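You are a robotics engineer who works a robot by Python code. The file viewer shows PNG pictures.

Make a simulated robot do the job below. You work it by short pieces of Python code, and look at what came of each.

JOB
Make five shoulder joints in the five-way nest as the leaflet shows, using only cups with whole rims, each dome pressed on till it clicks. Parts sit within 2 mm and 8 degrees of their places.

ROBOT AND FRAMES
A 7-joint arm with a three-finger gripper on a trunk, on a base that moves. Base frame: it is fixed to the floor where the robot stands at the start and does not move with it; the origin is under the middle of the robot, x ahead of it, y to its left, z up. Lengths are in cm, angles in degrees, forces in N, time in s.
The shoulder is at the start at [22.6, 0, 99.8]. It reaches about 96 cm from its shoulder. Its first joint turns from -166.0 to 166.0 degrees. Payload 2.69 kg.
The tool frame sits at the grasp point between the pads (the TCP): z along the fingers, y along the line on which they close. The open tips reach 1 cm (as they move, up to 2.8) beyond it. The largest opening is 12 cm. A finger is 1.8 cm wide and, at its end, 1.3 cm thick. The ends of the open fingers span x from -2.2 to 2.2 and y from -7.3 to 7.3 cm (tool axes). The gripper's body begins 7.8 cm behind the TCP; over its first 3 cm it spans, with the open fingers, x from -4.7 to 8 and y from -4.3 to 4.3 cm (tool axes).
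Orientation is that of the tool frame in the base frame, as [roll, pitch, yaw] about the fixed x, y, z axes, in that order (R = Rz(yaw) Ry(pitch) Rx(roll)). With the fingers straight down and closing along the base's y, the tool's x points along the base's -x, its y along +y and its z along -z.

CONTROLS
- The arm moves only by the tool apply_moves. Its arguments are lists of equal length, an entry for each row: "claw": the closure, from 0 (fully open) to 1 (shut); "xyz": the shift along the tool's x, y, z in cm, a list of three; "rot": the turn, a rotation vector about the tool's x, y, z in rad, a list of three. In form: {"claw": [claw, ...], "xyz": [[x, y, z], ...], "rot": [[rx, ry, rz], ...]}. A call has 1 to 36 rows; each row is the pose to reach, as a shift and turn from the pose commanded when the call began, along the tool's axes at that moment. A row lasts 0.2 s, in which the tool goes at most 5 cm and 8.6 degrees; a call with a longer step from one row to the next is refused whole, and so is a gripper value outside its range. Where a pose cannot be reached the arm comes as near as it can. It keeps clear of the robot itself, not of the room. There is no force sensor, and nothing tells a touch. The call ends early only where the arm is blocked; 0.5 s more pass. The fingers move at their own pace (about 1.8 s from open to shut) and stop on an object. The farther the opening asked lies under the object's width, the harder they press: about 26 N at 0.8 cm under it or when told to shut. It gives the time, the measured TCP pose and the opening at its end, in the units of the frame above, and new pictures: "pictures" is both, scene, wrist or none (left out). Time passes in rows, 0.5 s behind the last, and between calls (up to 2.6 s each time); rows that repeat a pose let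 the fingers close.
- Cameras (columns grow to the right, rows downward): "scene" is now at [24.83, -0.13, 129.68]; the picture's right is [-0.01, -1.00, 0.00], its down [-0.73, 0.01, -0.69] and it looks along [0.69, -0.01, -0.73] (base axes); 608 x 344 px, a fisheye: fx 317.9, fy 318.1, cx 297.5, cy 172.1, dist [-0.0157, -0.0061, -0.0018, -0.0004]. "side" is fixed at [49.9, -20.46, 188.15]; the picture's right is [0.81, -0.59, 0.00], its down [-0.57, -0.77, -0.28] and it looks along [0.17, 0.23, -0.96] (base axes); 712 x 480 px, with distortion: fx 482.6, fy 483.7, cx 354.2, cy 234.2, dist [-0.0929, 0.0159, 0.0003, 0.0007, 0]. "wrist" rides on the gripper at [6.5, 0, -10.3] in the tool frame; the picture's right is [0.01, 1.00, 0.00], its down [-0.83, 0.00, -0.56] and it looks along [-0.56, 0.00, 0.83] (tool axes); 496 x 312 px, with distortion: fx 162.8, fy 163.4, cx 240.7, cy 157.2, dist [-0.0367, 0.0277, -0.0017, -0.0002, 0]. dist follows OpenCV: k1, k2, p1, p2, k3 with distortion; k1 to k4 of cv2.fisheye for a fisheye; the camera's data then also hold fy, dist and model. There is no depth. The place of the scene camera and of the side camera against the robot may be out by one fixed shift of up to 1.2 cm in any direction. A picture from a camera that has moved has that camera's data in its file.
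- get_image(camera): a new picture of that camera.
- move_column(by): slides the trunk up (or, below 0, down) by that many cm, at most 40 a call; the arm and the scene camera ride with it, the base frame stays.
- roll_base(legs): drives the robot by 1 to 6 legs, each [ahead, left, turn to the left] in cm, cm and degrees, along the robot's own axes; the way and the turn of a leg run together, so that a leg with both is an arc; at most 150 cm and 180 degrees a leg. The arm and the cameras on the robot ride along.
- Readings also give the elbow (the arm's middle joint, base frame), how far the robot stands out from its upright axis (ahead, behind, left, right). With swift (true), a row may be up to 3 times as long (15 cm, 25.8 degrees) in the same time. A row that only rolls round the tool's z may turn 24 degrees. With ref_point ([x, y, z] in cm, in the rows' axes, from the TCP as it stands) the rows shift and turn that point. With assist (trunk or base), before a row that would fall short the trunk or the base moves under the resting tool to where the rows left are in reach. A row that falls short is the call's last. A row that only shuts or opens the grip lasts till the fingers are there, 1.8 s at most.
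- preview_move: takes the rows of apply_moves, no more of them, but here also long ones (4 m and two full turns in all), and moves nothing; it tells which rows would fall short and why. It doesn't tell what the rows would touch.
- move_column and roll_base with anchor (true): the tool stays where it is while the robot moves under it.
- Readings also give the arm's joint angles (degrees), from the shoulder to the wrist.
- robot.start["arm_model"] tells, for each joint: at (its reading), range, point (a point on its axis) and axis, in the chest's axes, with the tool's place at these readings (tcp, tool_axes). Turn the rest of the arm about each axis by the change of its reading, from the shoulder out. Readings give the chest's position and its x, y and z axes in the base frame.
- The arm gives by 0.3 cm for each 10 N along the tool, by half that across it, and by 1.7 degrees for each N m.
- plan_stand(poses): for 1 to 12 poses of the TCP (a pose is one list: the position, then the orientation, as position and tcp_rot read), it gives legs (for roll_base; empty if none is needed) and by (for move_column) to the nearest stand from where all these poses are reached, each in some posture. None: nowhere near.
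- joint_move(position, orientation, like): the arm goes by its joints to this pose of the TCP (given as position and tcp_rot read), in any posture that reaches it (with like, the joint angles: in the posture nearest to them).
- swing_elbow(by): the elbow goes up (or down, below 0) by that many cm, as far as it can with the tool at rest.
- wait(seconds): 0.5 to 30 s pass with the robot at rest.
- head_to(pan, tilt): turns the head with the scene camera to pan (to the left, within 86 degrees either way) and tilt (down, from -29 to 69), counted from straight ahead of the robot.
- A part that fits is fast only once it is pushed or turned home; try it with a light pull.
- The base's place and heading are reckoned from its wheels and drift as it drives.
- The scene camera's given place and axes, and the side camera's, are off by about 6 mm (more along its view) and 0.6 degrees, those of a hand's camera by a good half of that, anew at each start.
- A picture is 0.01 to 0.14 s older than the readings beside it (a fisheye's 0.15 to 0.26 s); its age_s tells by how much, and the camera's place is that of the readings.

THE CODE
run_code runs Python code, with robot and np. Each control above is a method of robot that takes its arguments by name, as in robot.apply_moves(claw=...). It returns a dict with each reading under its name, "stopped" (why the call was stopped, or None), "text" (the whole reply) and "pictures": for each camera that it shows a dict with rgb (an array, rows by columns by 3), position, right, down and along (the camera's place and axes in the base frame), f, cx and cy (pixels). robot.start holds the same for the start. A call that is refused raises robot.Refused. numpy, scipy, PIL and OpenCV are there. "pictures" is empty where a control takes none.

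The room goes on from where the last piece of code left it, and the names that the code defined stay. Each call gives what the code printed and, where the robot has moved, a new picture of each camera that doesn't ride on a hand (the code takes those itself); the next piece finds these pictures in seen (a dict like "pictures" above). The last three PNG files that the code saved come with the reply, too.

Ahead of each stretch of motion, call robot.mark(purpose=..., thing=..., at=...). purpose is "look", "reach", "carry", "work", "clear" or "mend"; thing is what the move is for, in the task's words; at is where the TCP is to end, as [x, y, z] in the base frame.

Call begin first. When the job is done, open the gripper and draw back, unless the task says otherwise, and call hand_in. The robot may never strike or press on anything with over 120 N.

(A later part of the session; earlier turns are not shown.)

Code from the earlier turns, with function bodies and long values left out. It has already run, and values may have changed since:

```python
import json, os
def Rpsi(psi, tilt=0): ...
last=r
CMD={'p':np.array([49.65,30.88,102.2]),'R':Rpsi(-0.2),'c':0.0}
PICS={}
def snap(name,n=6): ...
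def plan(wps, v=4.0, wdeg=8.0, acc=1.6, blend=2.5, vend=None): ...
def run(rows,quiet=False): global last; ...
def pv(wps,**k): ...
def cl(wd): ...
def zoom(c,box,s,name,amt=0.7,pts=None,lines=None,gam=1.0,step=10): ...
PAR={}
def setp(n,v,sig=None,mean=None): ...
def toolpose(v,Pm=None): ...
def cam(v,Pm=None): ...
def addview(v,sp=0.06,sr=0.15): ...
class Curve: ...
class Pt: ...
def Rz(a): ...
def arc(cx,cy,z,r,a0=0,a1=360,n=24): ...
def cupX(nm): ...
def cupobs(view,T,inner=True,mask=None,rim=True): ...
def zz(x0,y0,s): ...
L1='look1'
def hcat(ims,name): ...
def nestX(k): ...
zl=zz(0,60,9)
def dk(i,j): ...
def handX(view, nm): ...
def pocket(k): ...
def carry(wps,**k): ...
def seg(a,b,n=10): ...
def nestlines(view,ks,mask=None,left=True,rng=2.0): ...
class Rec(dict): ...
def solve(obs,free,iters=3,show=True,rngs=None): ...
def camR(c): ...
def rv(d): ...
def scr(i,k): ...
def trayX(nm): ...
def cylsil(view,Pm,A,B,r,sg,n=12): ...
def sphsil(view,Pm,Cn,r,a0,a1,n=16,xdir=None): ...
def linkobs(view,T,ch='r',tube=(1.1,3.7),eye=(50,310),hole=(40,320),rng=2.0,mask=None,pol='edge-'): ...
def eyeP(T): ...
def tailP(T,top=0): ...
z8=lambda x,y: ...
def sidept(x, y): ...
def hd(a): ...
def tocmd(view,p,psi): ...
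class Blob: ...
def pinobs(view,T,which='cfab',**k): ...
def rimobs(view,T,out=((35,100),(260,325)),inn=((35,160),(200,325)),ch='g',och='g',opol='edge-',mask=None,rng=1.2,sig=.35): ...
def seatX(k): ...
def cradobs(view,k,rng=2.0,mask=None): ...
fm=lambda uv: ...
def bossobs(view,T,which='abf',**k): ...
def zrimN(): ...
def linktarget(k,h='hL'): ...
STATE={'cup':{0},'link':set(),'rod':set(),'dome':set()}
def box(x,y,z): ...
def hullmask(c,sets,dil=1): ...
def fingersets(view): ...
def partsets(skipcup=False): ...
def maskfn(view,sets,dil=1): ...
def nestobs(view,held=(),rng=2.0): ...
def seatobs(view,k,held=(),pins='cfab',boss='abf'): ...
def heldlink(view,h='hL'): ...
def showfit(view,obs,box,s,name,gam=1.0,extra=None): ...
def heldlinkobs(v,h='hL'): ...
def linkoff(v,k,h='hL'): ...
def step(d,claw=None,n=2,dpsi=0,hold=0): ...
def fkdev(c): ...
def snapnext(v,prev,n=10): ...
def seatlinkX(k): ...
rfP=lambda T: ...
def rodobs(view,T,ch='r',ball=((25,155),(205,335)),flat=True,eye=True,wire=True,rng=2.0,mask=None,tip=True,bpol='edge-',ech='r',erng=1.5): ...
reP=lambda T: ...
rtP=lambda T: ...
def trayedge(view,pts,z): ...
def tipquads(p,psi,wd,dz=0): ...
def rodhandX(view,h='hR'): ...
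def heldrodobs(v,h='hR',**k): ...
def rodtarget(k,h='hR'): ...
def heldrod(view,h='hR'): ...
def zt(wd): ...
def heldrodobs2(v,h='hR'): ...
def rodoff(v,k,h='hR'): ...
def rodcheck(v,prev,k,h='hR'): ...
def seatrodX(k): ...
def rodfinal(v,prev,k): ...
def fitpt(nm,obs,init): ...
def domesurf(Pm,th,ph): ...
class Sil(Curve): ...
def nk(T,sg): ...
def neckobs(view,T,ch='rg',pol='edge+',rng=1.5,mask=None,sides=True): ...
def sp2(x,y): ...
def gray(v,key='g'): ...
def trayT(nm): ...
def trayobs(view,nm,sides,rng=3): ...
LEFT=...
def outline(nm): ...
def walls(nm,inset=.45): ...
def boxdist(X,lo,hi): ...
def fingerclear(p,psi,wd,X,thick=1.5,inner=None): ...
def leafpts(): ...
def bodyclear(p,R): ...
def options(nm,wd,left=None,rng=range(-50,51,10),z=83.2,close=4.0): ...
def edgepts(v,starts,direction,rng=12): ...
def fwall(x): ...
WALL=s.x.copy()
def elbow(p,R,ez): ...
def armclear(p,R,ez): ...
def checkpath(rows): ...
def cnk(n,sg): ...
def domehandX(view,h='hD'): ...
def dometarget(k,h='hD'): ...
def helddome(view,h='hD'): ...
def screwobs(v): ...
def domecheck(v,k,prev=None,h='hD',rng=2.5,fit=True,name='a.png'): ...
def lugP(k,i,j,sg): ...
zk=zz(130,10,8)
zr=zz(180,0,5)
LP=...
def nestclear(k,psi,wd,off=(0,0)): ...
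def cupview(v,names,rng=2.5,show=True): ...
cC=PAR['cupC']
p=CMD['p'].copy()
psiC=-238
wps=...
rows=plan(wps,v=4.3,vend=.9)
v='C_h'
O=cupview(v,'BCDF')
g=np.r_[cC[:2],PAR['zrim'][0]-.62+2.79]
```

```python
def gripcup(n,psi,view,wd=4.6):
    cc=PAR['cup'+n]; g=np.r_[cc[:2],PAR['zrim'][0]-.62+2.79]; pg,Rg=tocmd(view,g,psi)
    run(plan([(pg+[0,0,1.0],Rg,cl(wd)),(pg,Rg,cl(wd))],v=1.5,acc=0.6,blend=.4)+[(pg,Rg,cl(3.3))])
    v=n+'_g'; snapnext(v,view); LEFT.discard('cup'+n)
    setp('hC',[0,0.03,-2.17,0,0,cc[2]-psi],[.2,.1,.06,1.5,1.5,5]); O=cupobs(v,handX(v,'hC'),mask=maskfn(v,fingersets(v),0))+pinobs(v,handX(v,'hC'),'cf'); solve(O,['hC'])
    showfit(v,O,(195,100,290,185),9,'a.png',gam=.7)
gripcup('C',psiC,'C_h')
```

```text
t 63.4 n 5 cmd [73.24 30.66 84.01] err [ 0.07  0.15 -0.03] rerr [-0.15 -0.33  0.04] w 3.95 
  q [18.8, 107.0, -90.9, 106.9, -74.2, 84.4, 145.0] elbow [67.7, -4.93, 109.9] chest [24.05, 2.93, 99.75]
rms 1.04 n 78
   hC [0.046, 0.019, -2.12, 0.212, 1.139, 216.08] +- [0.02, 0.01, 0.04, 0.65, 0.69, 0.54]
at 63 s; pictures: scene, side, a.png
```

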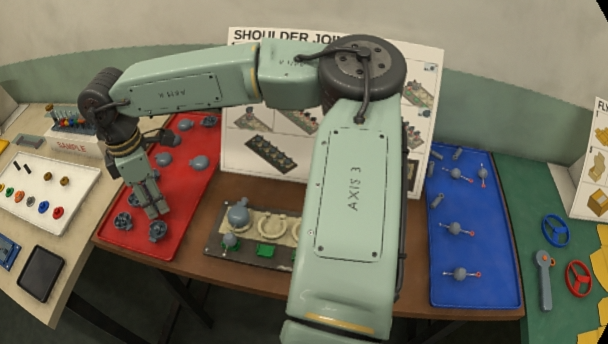

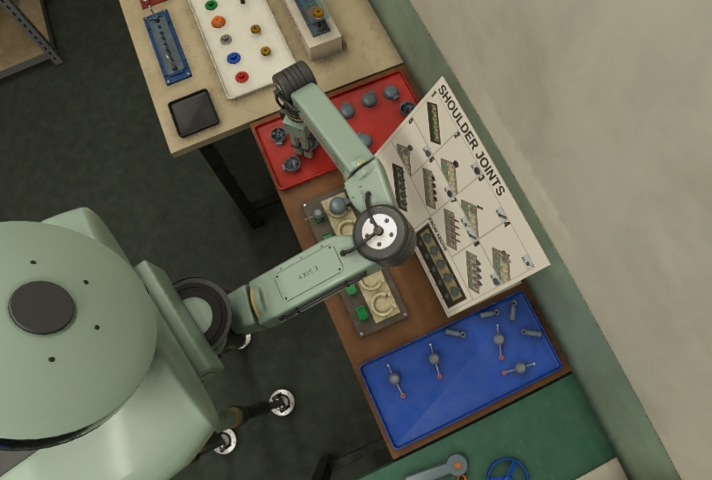

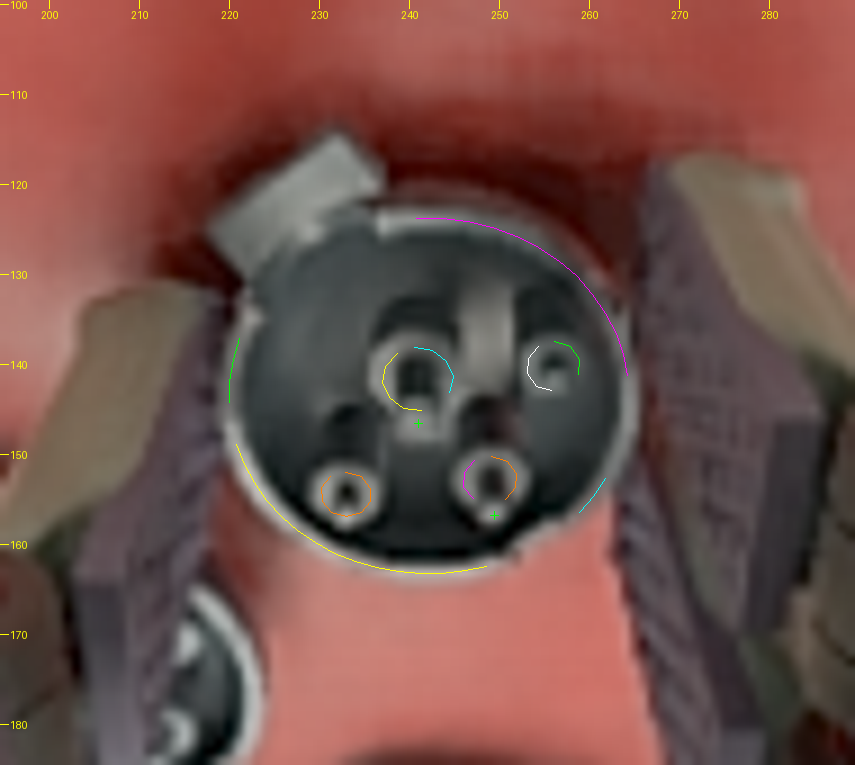

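```python
def heldcup(view,h='hC'): return [handX(view,h)(PAR,np.r_[arc(0,0,0,2.05),arc(0,0,-.9,1.9),arc(0,0,-1.6,1.3),box([2.55],[-.85,.85],[-1.0,-.6])])]
def cuptarget(k):
    hh=PAR['hC']; psi=PAR['nest'][2]-hh[5]; return nestX(k)(PAR,[0,0,zrimN()])[0]-Rz(psi)@hh[:3],psi
def cupcheck(v,k,name='a.png'):
    ON=nestobs(v,heldcup(v),rng=2.8)+screwobs(v); solve(ON,['d_'+v],show=False)
    ON=nestobs(v,heldcup(v),rng=1.5)+screwobs(v); solve(ON,['d_'+v])
    T=handX(v,'hC'); d=nestX(k)(PAR,[0,0,zrimN()])[0]-T(PAR,[0,0,0])[0]; print('place - cup',np.round(d,3))
    showfit(v,ON,(60,0,440,210),4,name,gam=.8,extra=[T(PAR,arc(0,0,0,1.9)),T(PAR,arc(-.307,1.21,0,.25)),T(PAR,arc(-.307,-1.21,0,.25))]); return d
def carrycup(k,via=(),zc=89.5):
    q,psi=cuptarget(k); cg=CMD['c']; p=CMD['p'].copy(); print(q,psi,nestclear(k,psi,4.6))
    robot.mark(purpose='carry',thing='cup to pocket %d'%(k+1),at=[float(x) for x in q])
    wps=[([p[0],p[1],zc-.5],CMD['R'],cg)]+[(a,Rpsi(b),cg) for a,b in via]+[([q[0],q[1],zc],Rpsi(psi),cg),(q+[0,0,1.1],Rpsi(psi),cg)]
    rows=plan(wps,v=4.5,wdeg=8.3,vend=.9); assert checkpath(rows)>1; t=pv(wps,v=4.5,wdeg=8.3,vend=.9); assert 'every' in t; run(rows)
    v='P%d_h'%(k+1); snap(v,10); addview(v,.2,.35); return cupcheck(v,k)
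d=carrycup(1)
```

```text
[68.24  6.72 85.04] -228.18789697187677 {'lug': np.float64(-0.42), 'cradle': np.float64(0.24), 'parts': np.float64(0.99)}
clear body/arm [ 9.9 15.8]
12 every row is in reach
t 66.2 n 12 cmd [68.24  6.72 86.14] err [-0.12  0.02 -0.08] rerr [ 0.13 -0.15 -0.21] w 3.95 
  q [61.7, 101.7, -77.4, 132.3, -72.9, 91.0, 120.3] elbow [53.66, -26.42, 107.75] chest [24.11, 3.08, 99.69]
rms 0.66 n 147
   d_P2_h [-0.121, -0.011, -0.085, 0.325, 0.412, -0.146] +- [0.01, 0.01, 0.02, 0.07, 0.11, 0.04]
place - cup [ 0.14 -0.   -1.01]
at 66 s; pictures: scene, side, a.png
```

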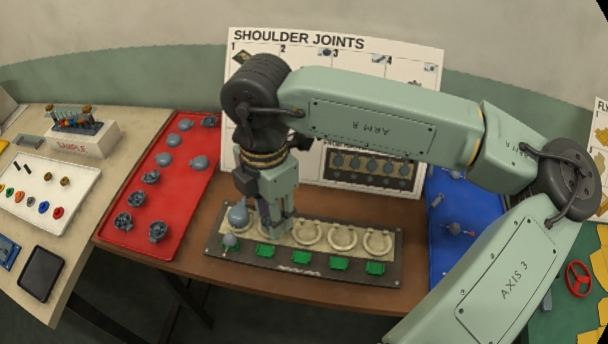

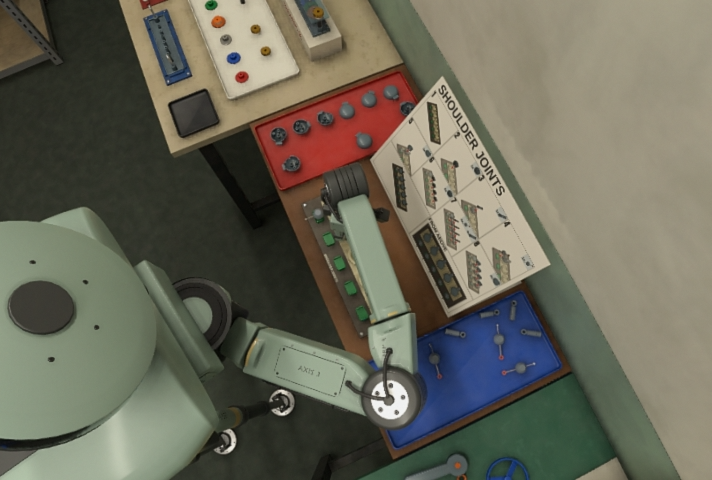

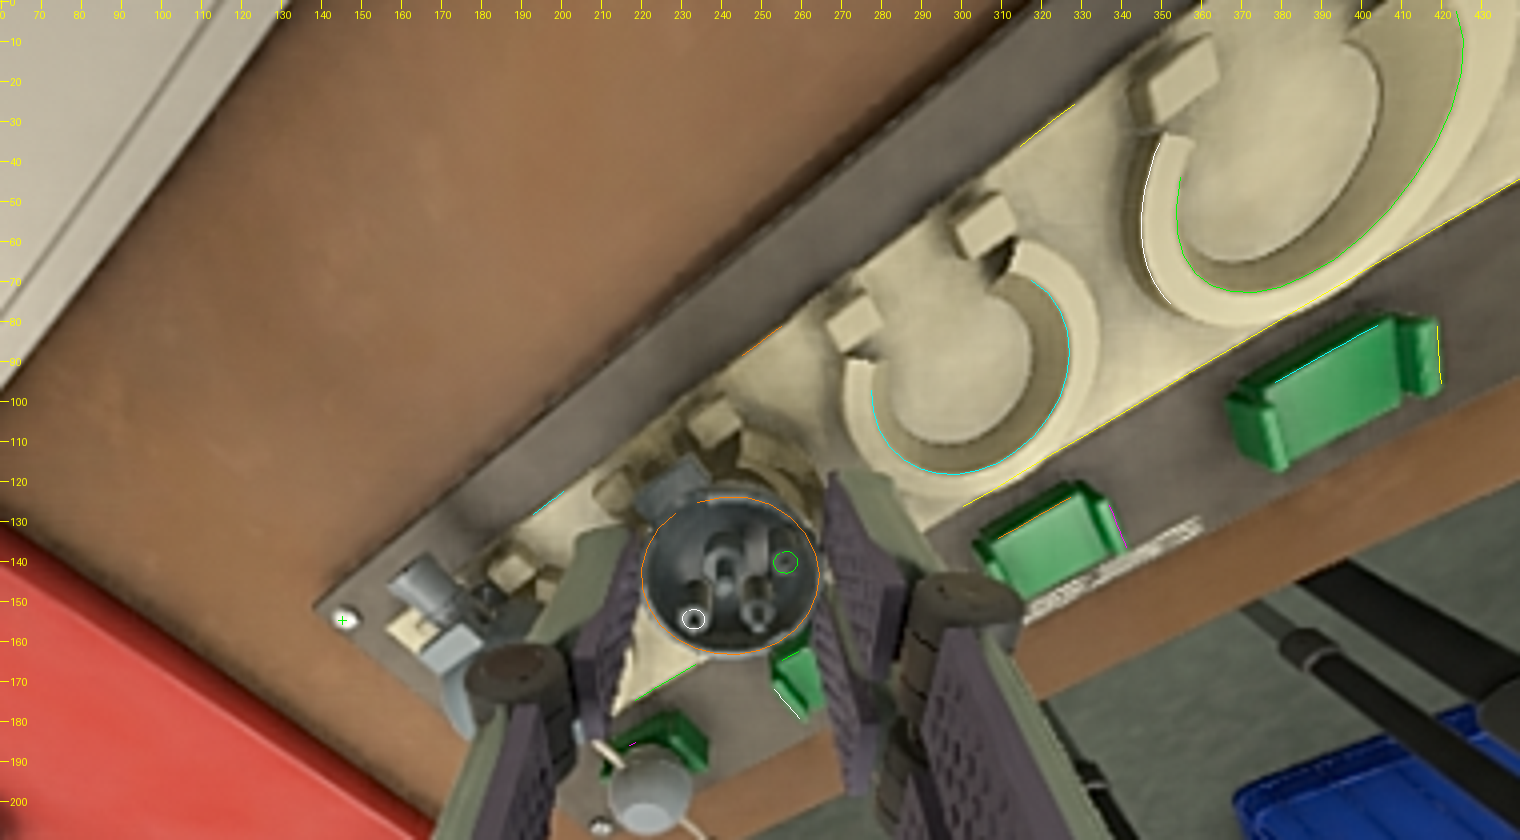

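```python
def setcup(k,d,prev,wd=4.6):
    p=CMD['p']+[.85*d[0],.85*d[1],0];R=CMD['R'];cg=CMD['c']; dz=d[2]-.03
    run([(p+[0,0,dz*f],R,cg) for f in(.2,.55,.85,1,1)]+[(p+[0,0,dz],R,cl(wd))])
    v='P%d_o'%(k+1); snapnext(v,prev); STATE['cup'].add(k)
    ON=nestobs(v,rng=1.8)+screwobs(v); solve(ON,['d_'+v],show=False); OS=seatobs(v,k); solve(ON+OS,['d_'+v,'seat%d'%k])
    hcat([showfit(v,OS,(195,90,290,185),8,None,gam=.7),zoom(PICS[v],(195,90,290,185),8,None,gam=.7)],'a.png')
setcup(1,d,'P2_h')
options('cupD',4.7,z=84.05,rng=range(-25,26,5))
```

```text
t 67.7 n 6 cmd [68.35  6.72 85.1 ] err [-0.04  0.02 -0.13] rerr [0.22 0.06 0.29] w 4.55 
  q [61.5, 101.1, -79.0, 132.4, -74.4, 90.3, 119.7] elbow [53.77, -26.52, 107.32] chest [24.11, 3.08, 99.69]
rms 0.79 n 249
   d_P2_o [0.002, -0.03, -0.087, 0.364, 0.424, 0.367] +- [0.01, 0.01, 0.01, 0.06, 0.08, 0.04]
   seat1 [0.108, 0.002, -0.02, -0.262, 0.44, 0.274] +- [0.01, 0.01, 0.02, 0.43, 0.49, 0.58]
cupD  -33:[1.8 0.7 0.2 15.9] -28:[2.1 0.7 0.4 15.5] -23:[2.4 0.8 0.6 15.2] -18:[2.6 1.0 0.8 15.0] -13:[2.3 1.2 1.0 14.8] -8:[2.0 1.0 1.2 14.7] -3:[1.8 0.9 1.3 14.6] 1:[1.5 0.8 1.2 14.5] 6:[1.3 0.7 1.0 14.5] 11:[1.1 0.6 0.8 14.6] 16:[0.8 0.6 0.7 14.7]
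cupD  -213:[1.4 1.1 0.7 13.5] -208:[1.6 1.1 0.8 13.7] -203:[1.9 1.1 1.0 14.0] -198:[2.2 1.1 1.2 14.4] -193:[2.4 1.2 1.3 14.8] -188:[2.6 1.1 1.2 14.7] -183:[2.4 1.1 1.0 14.6] -178:[2.1 1.1 0.8 14.5] -173:[1.9 1.1 0.6 14.5] -168:[1.7 1.1 0.4 14.6] -163:[1.4 1.2 0.2 14.7]
at 68 s; pictures: scene, side, a.png
```

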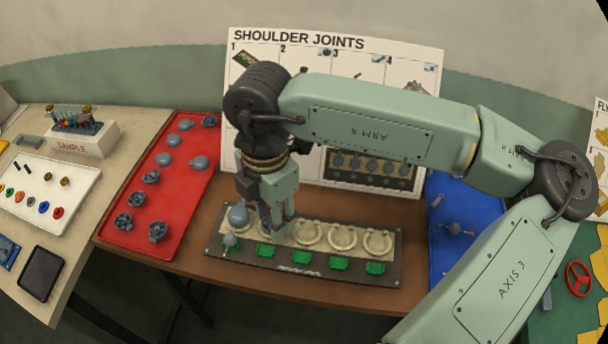

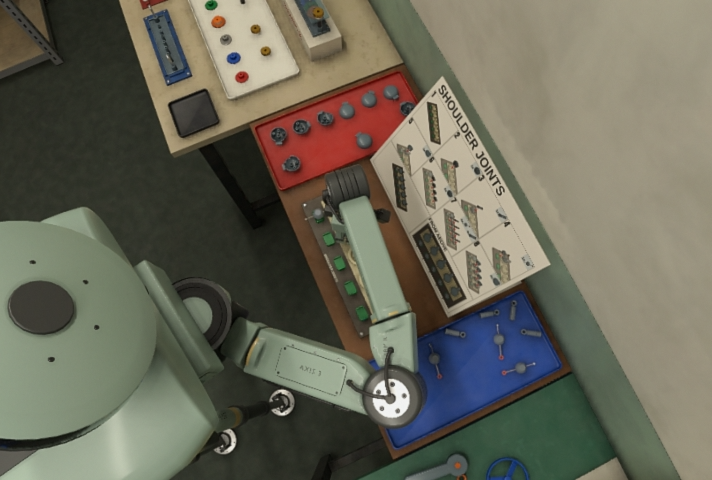

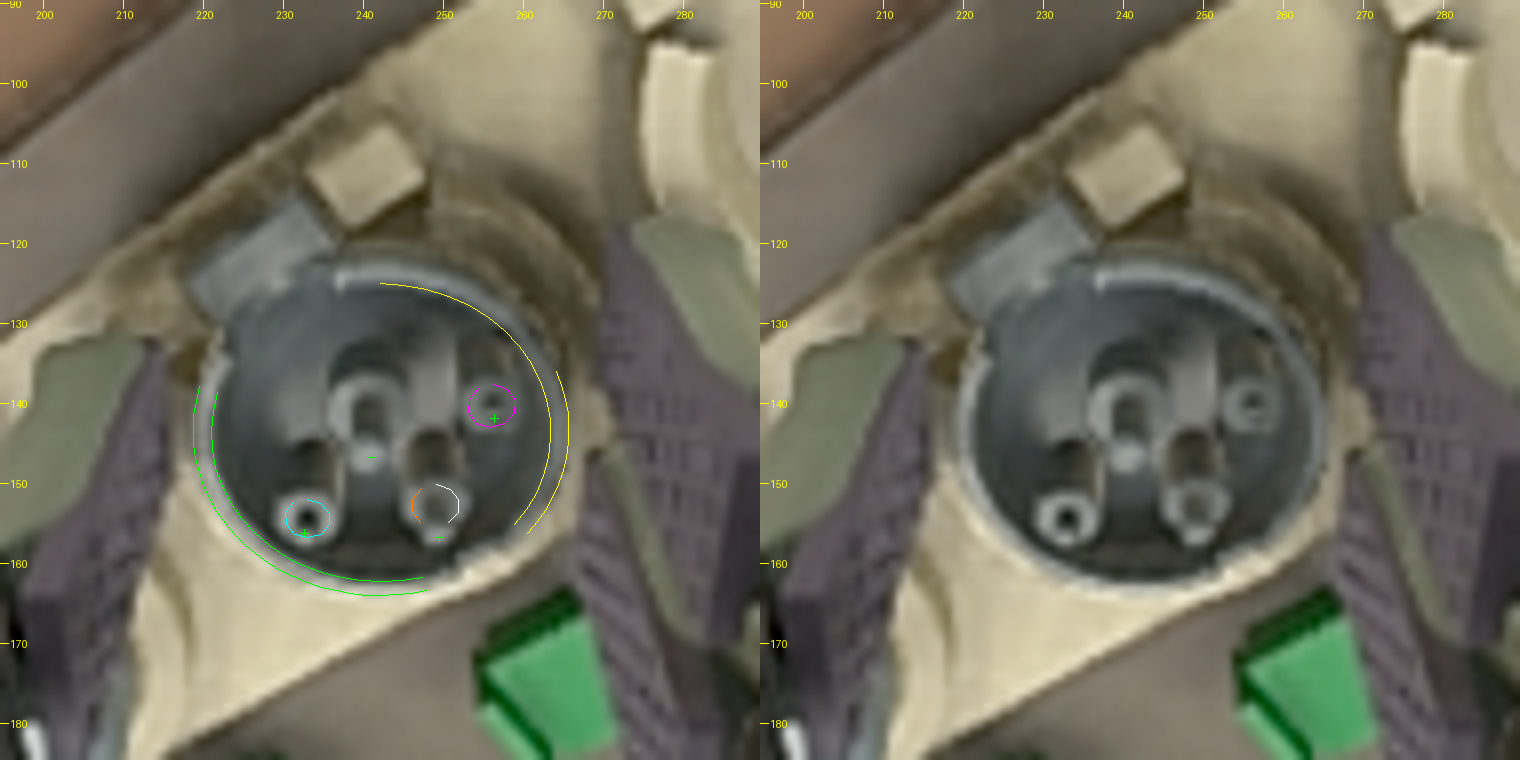

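```python
def reachcup(n,psi,names,via=(),wd=4.7,zc=89.0):
    cc=PAR['cup'+n]; p=CMD['p'].copy()
    robot.mark(purpose='reach',thing='cup with a whole rim',at=[float(cc[0]),float(cc[1]),84.1])
    wps=[([p[0],p[1],zc],CMD['R'],CMD['c'])]+[(a,Rpsi(b),cl(wd)) for a,b in via]+[([cc[0],cc[1],88.0],Rpsi(psi),cl(wd)),([cc[0],cc[1],85.7],Rpsi(psi),cl(wd))]
    rows=plan(wps,v=4.5,wdeg=8.3,vend=.9); assert checkpath(rows)>1; t=pv(wps,v=4.5,wdeg=8.3,vend=.9); assert 'every' in t; run(rows)
    v=n+'_h'; snap(v,10); addview(v,.15,.3); O=cupview(v,names)
    print('cup in hand axes',Rz(psi).T@(np.r_[cc[:2],PAR['zrim']]-toolpose(v)[0]))
    showfit(v,O,(110,20,390,230),5,'a.png',extra=tipquads(np.r_[cc[:2],PAR['zrim'][0]+2.79],psi,wd))
reachcup('D',-188,'BDF')
```

```text
clear body/arm [ 9.6 15.8]
12 every row is in reach
t 70.7 n 12 cmd [74.45 35.72 85.7 ] err [0.04 0.06 0.12] rerr [-0.   0.  -0.2] w 4.55 
  q [10.3, 102.9, -87.3, 97.3, -76.8, 91.0, 95.4] elbow [69.35, -0.06, 107.89] chest [24.07, 2.97, 99.65]
rms 1.22 n 178
   d_D_h [-0.094, 0.105, 0.051, -0.05, -0.354, -0.187] +- [0.01, 0.02, 0.02, 0.25, 0.14, 0.06]
cup in hand axes [-0.11  0.09 -3.83]
at 71 s; pictures: scene, side, a.png
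```

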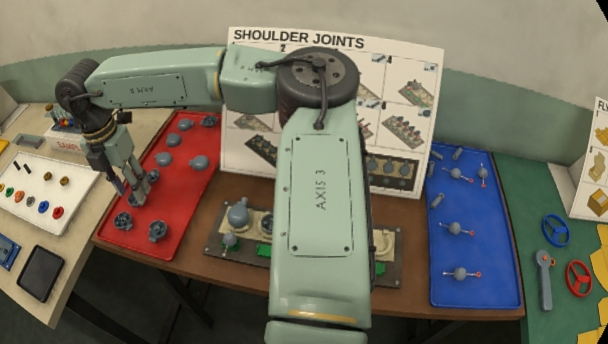

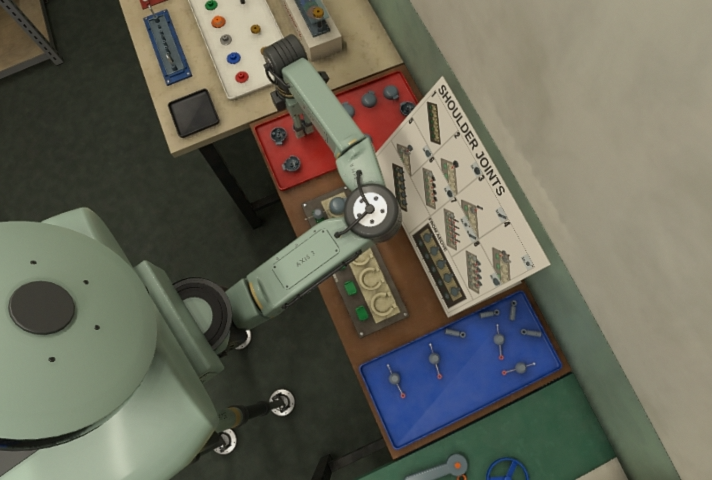

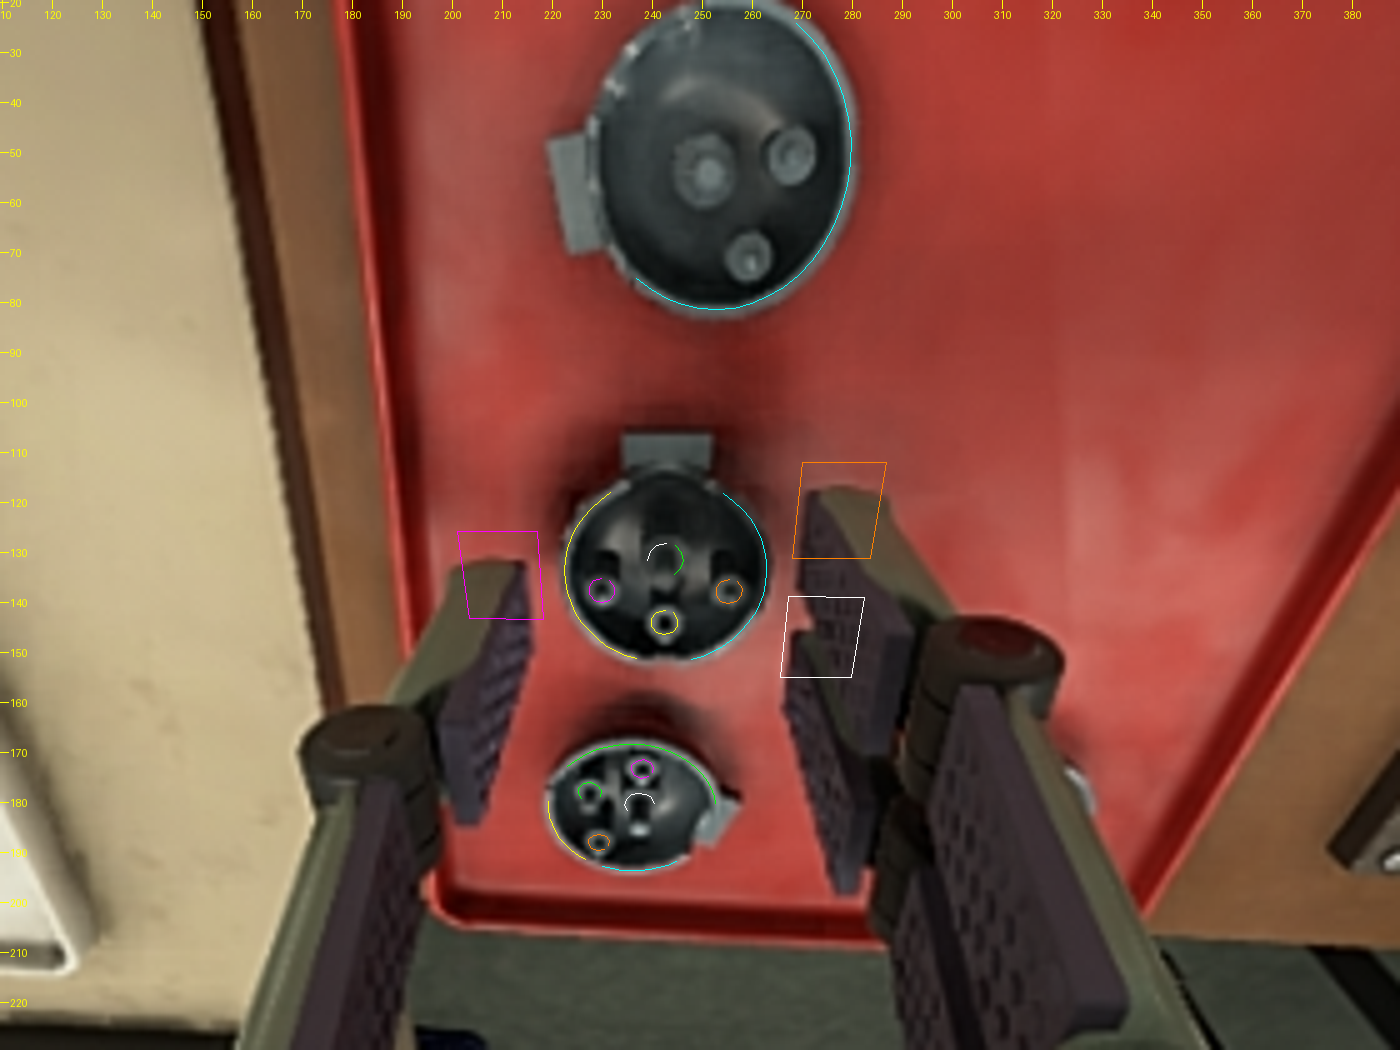

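```python
PAR['d_D_h'][:2]*=0.6
gripcup('D',-188,'D_h'); os.replace('a.png','b.png')
assert 3.7<last['width']<4.1
d=carrycup(2,via=[([69,13,89.6],-191)])
```

```text
t 72.6 n 5 cmd [74.51 35.65 84.04] err [ 0.01  0.13 -0.04] rerr [-0.09  0.11  0.21] w 3.9 
  q [10.4, 101.7, -88.6, 97.8, -78.1, 89.7, 95.0] elbow [69.19, 0.1, 107.13] chest [24.08, 2.97, 99.65]
rms 1.05 n 76
   hC [0.014, 0.035, -2.122, -0.316, 0.876, 176.883] +- [0.02, 0.01, 0.04, 0.64, 0.7, 0.54]
[66.9   0.69 85.04] -188.99116099159843 {'lug': np.float64(-0.08), 'cradle': np.float64(2.09), 'parts': np.float64(0.31)}
clear body/arm [ 9.6 15.9]
14 every row is in reach
t 75.7 n 14 cmd [66.9   0.69 86.14] err [ 0.01  0.01 -0.02] rerr [-0.02 -0.1   0.09] w 3.9 
  q [72.2, 96.9, -74.7, 134.6, -74.3, 95.7, 73.0] elbow [48.29, -30.35, 105.24] chest [24.03, 2.97, 99.72]
rms 0.62 n 149
   d_P3_h [0.054, -0.156, -0.088, 0.199, 0.067, 0.047] +- [0.01, 0.01, 0.01, 0.06, 0.13, 0.04]
place - cup [-0.05  0.15 -1.01]
at 76 s; pictures: scene, side, b.png, a.png
```

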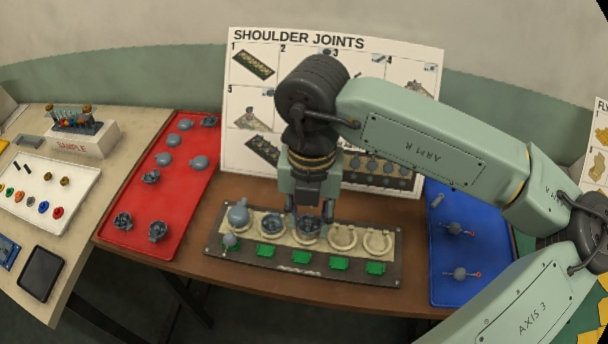

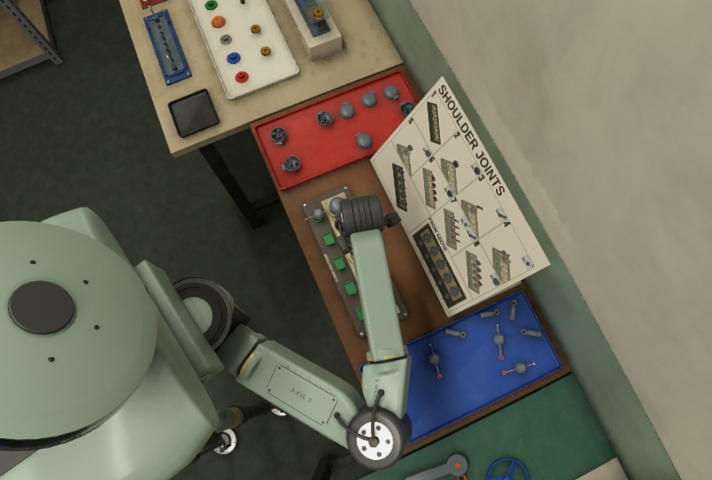

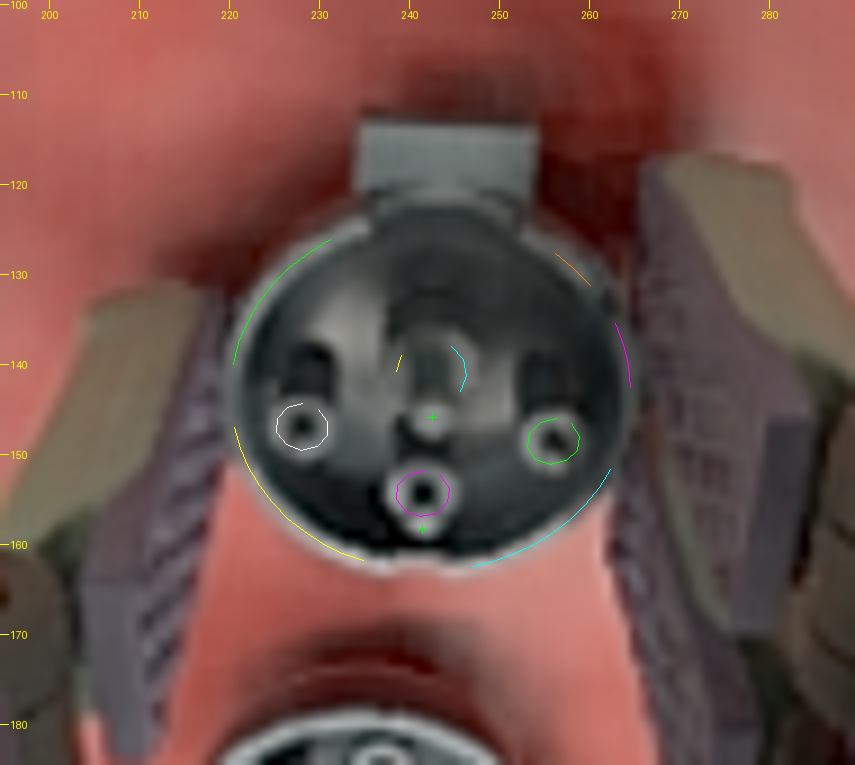

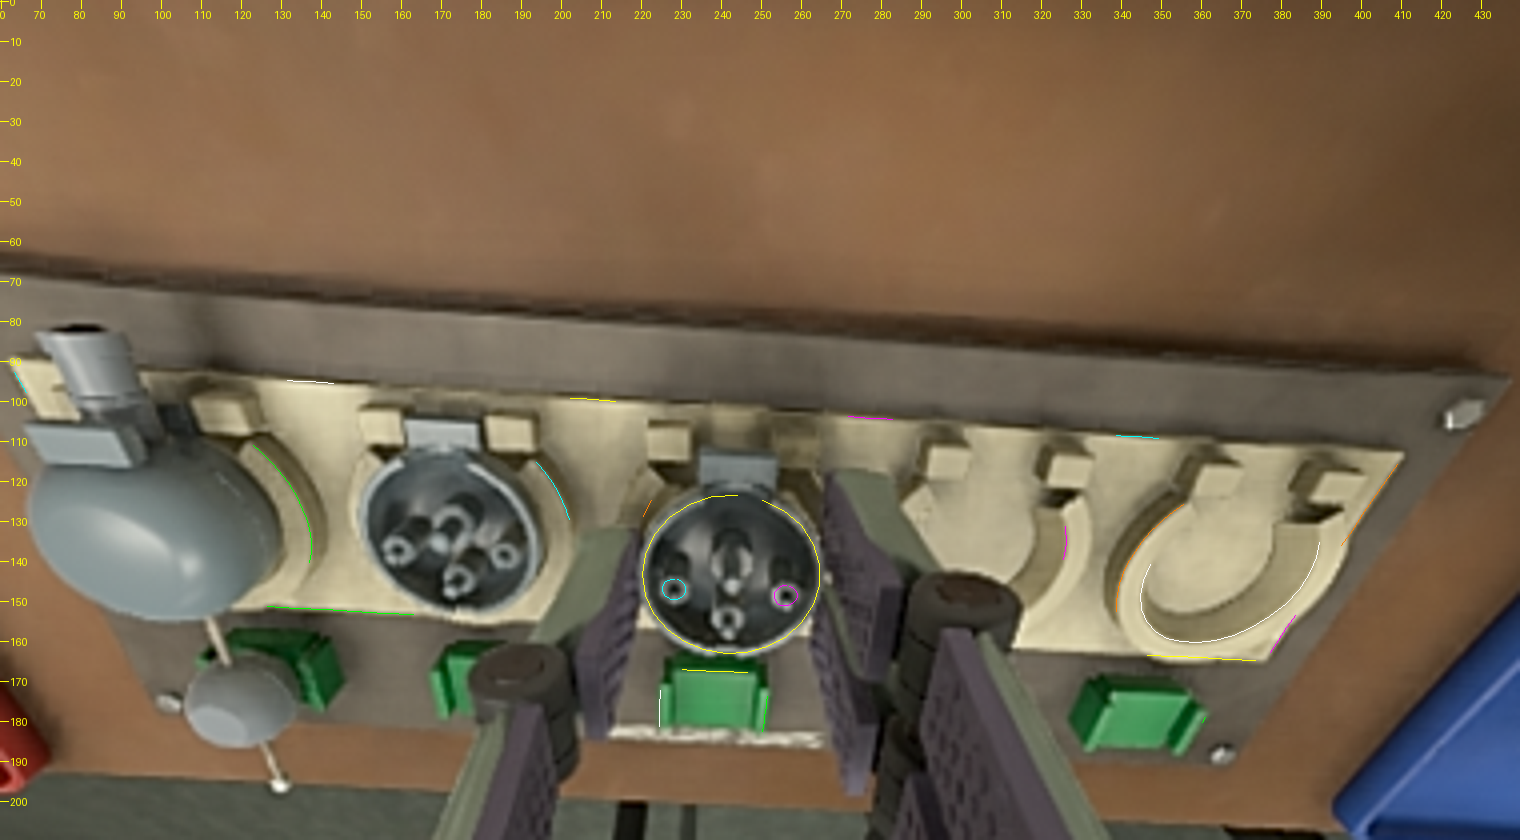

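```python
setcup(2,d*[.8,.8,1],'P3_h')
zoom(PICS['P3_o'],(35,70,150,210),8,'b.png',gam=.7)
```

```text
t 77.2 n 6 cmd [66.87  0.79 85.1 ] err [-0.04  0.11 -0.08] rerr [ 0.08 -0.11  0.09] w 4.6 
  q [72.1, 96.4, -76.1, 135.2, -75.7, 94.9, 73.4] elbow [48.52, -30.03, 104.33] chest [24.02, 2.97, 99.72]
rms 0.73 n 245
   d_P3_o [0.032, -0.107, -0.011, 0.279, -0.02, 0.014] +- [0.01, 0.01, 0.01, 0.04, 0.09, 0.04]
   seat2 [0.027, 0.014, -0.016, -0.011, -0.659, -0.307] +- [0.01, 0.01, 0.02, 0.45, 0.47, 0.57]
at 77 s; pictures: scene, side, a.png, b.png
```

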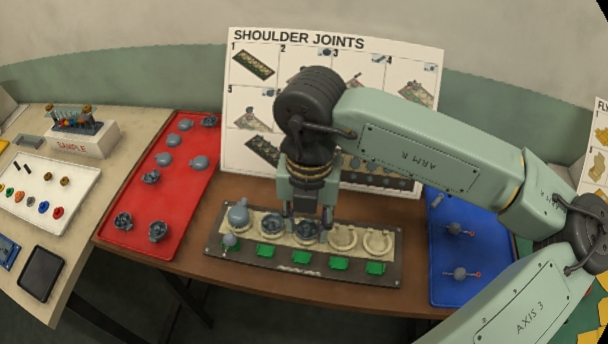

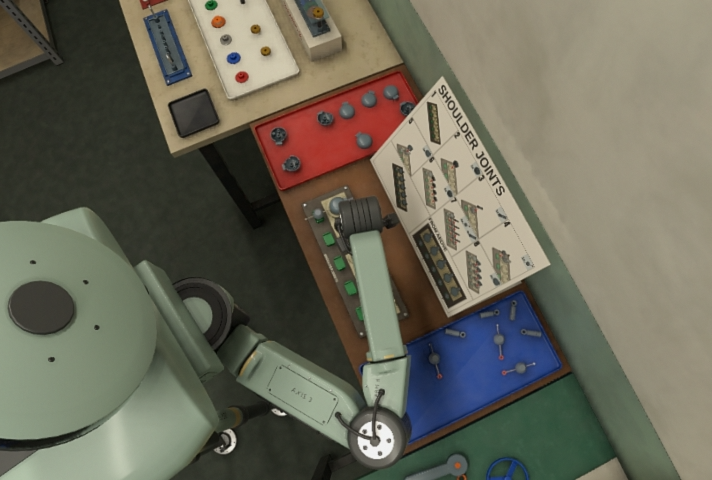

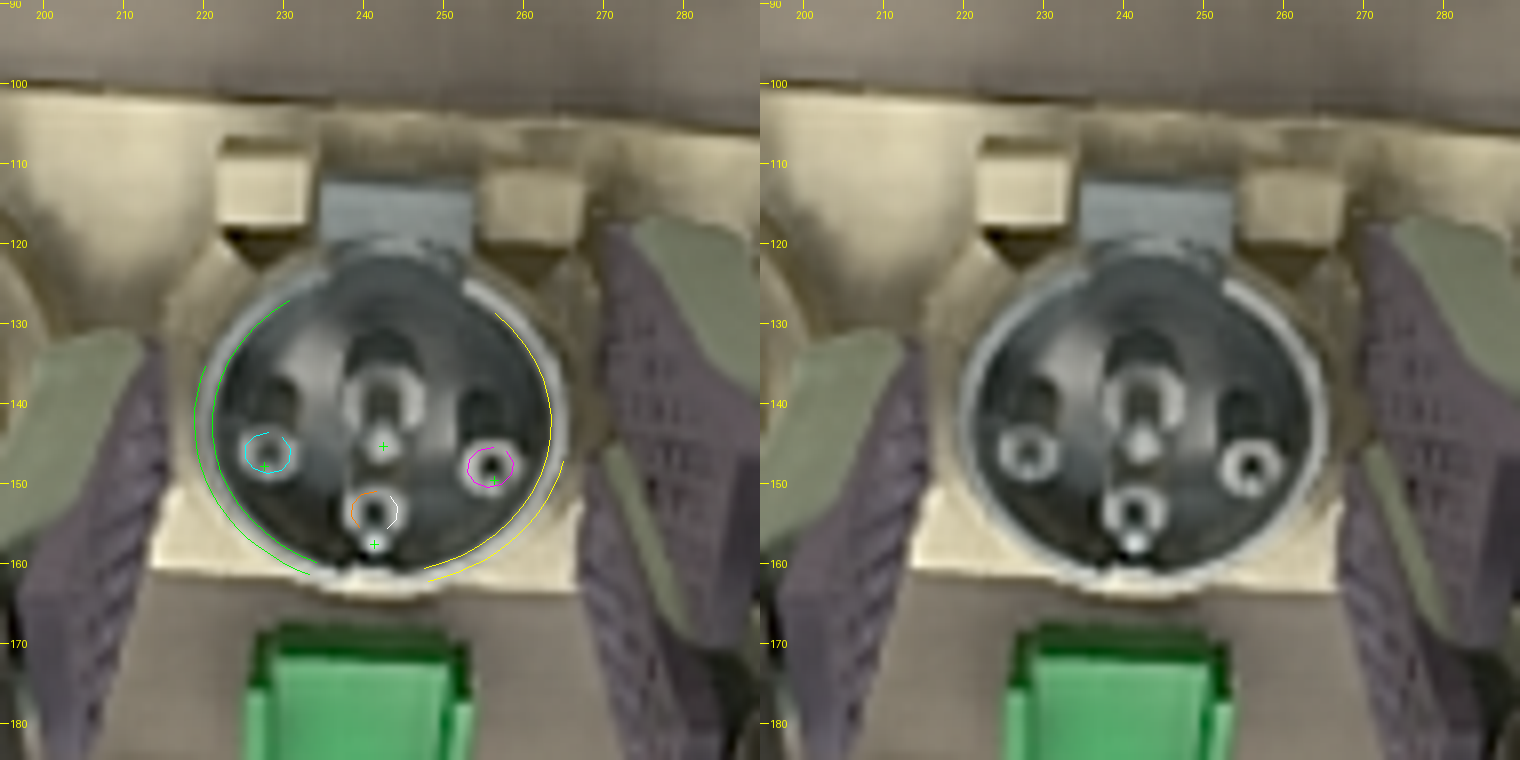

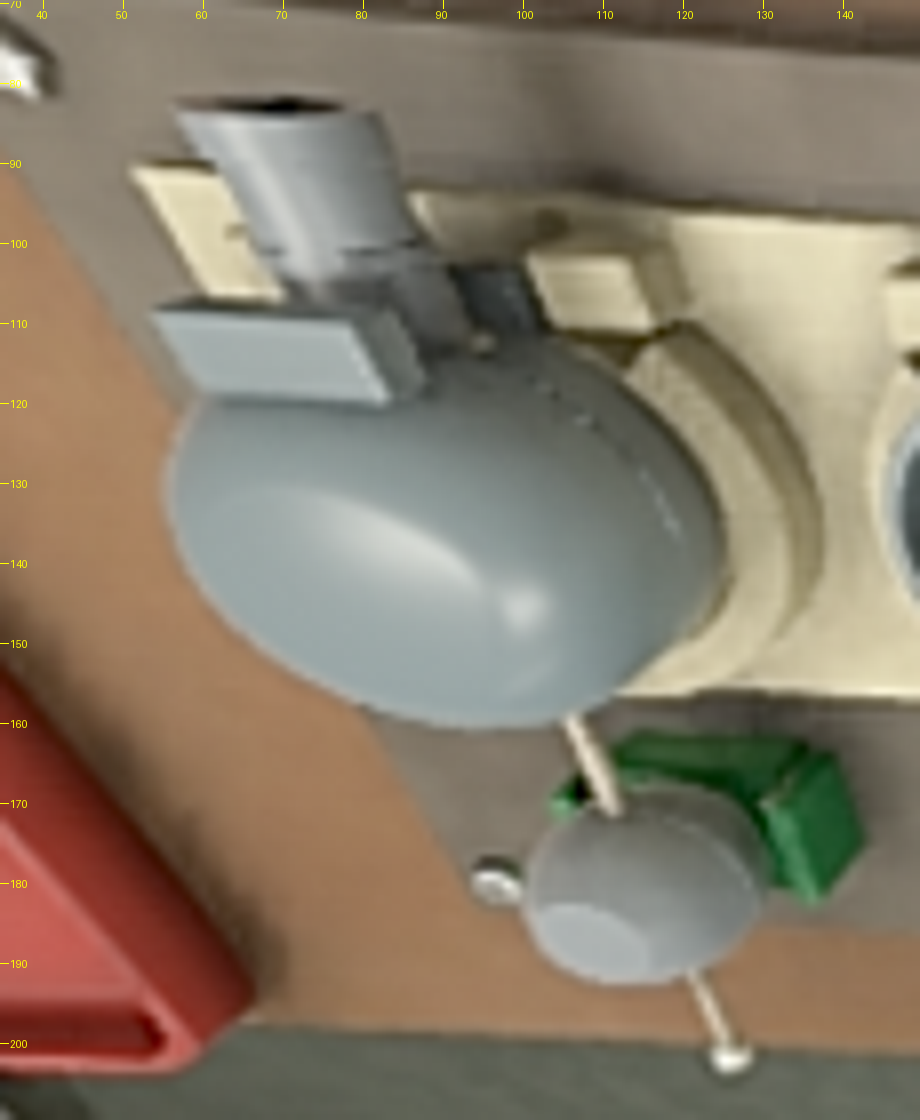

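```python
def wallclear(rows):
    n=hd(WALL[0]); B=np.r_[box([-4.7,4.7],[-4.4,4.4],[-17,-7.8]),box([4,9],[-2.5,2.5],[-14,-7.8]),box([-2.3,2.3],[-5.1,5.1],[-4,-2])]
    return min(WALL[1]-((B@R.T+p)@n).max() for p,R,c in rows)
_cp=checkpath
def checkpath(rows):
    wc=wallclear(rows); print('wall',round(wc,1),end=' '); return min(_cp(rows),wc)
_cv=cupview
def cupview(v,names,rng=2.5,show=True):
    if 'G' not in names: return _cv(v,names,rng,show)
    m=maskfn(v,fingersets(v)); O=cupobs(v,cupX('cupG'),mask=m); O[0].rng=O[1].rng=3
    O2=[Sil(v,trayX(n),'edge-','g',rng=2.5,mask=m,zmin=.45,thr=6) for n in LEFT if n[:4]=='dome']
    solve(O[:2],['d_'+v],show=False); solve(O+O2,['d_'+v]); return O+O2
reachcup('G',-99,'G',via=[([72,17,89.6],-165),([92,27,89],-108)])
```

```text
wall 1.1 clear body/arm [1.7 2.1]
18 every row is in reach
t 81.2 n 18 cmd [99.27 23.87 85.7 ] err [-0.2   0.19 -0.02] rerr [ 0.27 -0.24  0.1 ] w 4.6 
  q [5.3, 97.3, -86.8, 46.3, -86.9, 97.0, -39.8] elbow [70.26, 3.2, 104.35] chest [24.03, 2.86, 99.75]
rms 2.73 n 181
   d_G_h [0.096, 0.189, -0.023, 0.451, -0.378, 0.11] +- [0.01, 0.01, 0.01, 0.07, 0.06, 0.03]
cup in hand axes [ 0.2  -0.07 -3.76]
at 81 s; pictures: scene, side, a.png
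```

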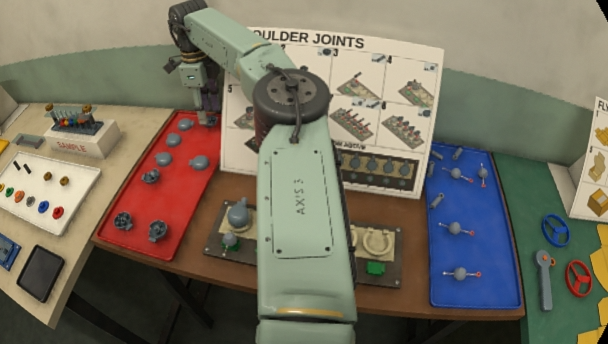

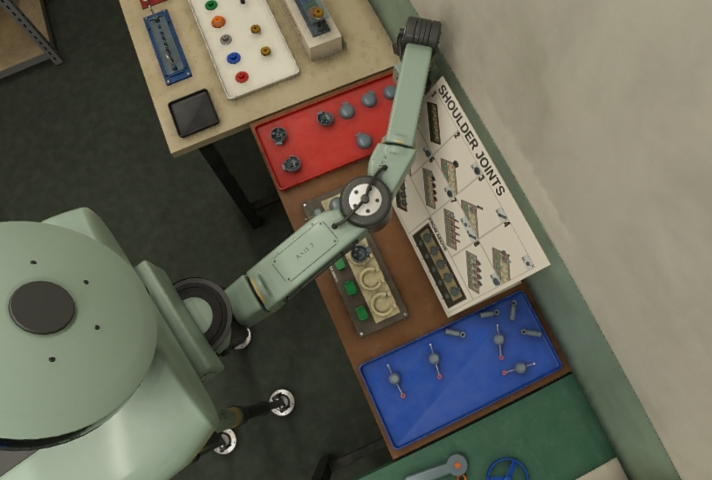

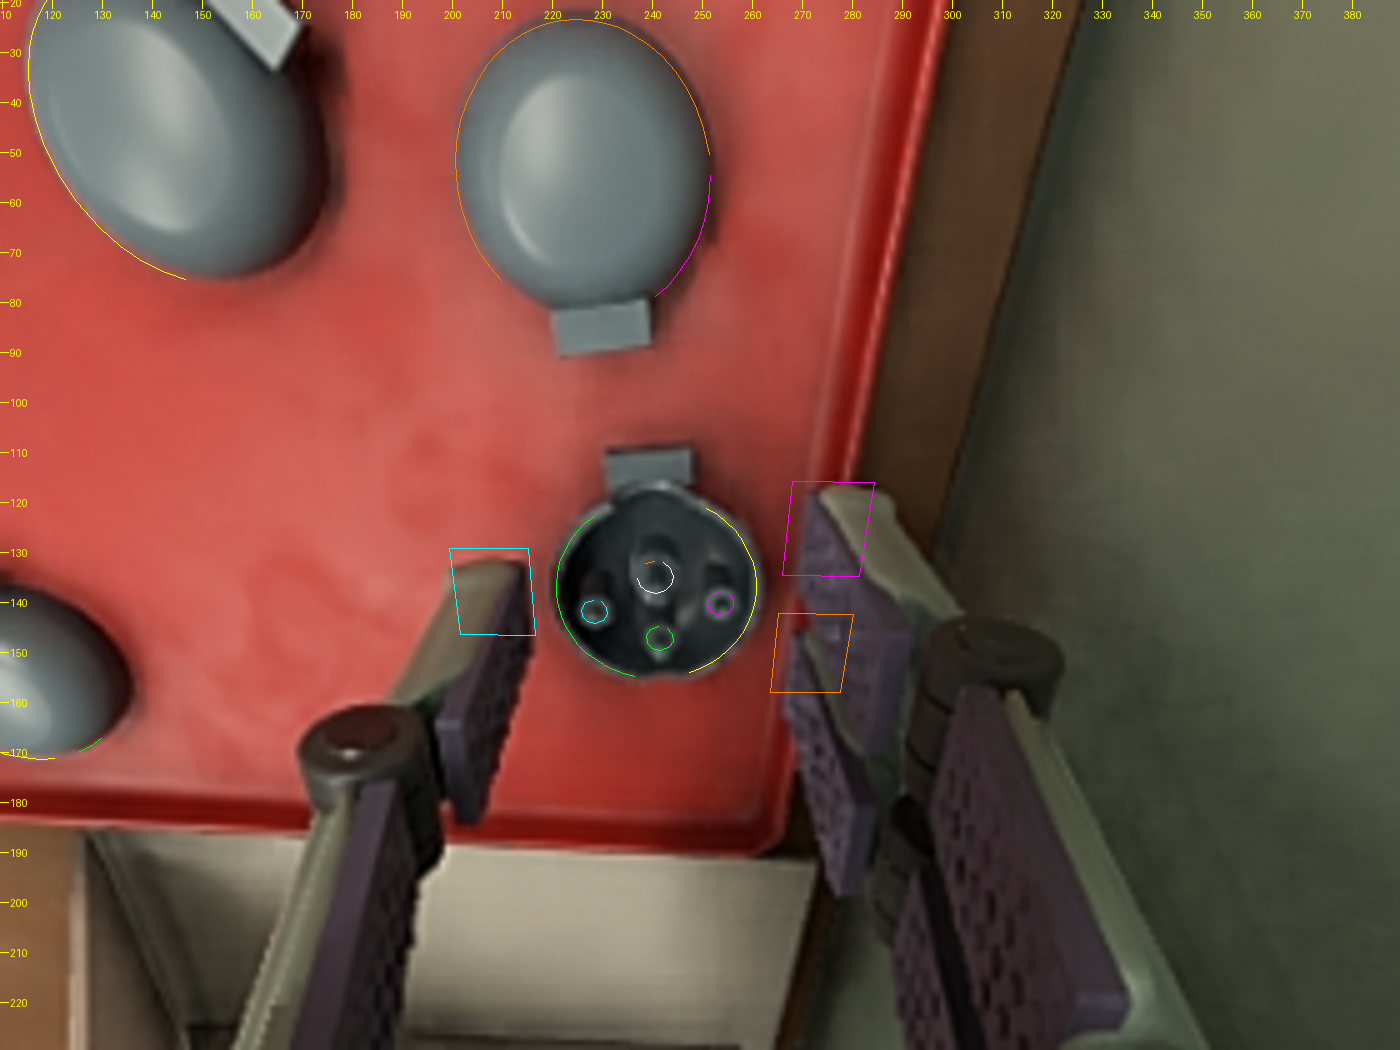

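```python
v='G_h'; O=cupobs(v,cupX('cupG'),mask=maskfn(v,fingersets(v)))+pinobs(v,cupX('cupG'),'cf'); solve(O,['d_'+v])
print('cup in hand axes',Rz(-99).T@(np.r_[PAR['cupG'][:2],PAR['zrim']]-toolpose(v)[0]))
def gripcup(n,psi,view,wd=4.6,depth=.62):
    cc=PAR['cup'+n]; g=np.r_[cc[:2],PAR['zrim'][0]-depth+2.79]; pg,Rg=tocmd(view,g,psi)
    run(plan([(pg+[0,0,1.0],Rg,cl(wd)),(pg,Rg,cl(wd))],v=1.5,acc=0.6,blend=.4)+[(pg,Rg,cl(3.3))])
    v=n+'_g'; snapnext(v,view); LEFT.discard('cup'+n)
    setp('hC',[0,0.03,depth-2.79,0,0,cc[2]-psi],[.2,.1,.06,1.5,1.5,5]); O=cupobs(v,handX(v,'hC'),mask=maskfn(v,fingersets(v),0))+pinobs(v,handX(v,'hC'),'cf'); solve(O,['hC'])
    showfit(v,O,(195,100,290,185),9,'b.png',gam=.7)
gripcup('G',-99,'G_h',depth=.55)
```

```text
rms 1.42 n 82
   d_G_h [0.106, 0.162, -0.121, 0.159, -0.058, 0.071] +- [0.02, 0.03, 0.04, 0.29, 0.27, 0.26]
cup in hand axes [ 0.18 -0.08 -3.66]
t 83.2 n 5 cmd [99.16 23.71 84.28] err [-0.04  0.11  0.01] rerr [ 0.17 -0.23  0.17] w 3.95 
  q [6.1, 96.3, -87.1, 48.0, -87.2, 96.0, -39.2] elbow [69.81, 2.49, 103.7] chest [24.03, 2.86, 99.74]
rms 1.19 n 77
   hC [-0.029, 0.017, -2.364, 0.108, 0.515, 184.02] +- [0.02, 0.01, 0.04, 0.65, 0.71, 0.6]
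at 83 s; pictures: scene, side, b.png
```

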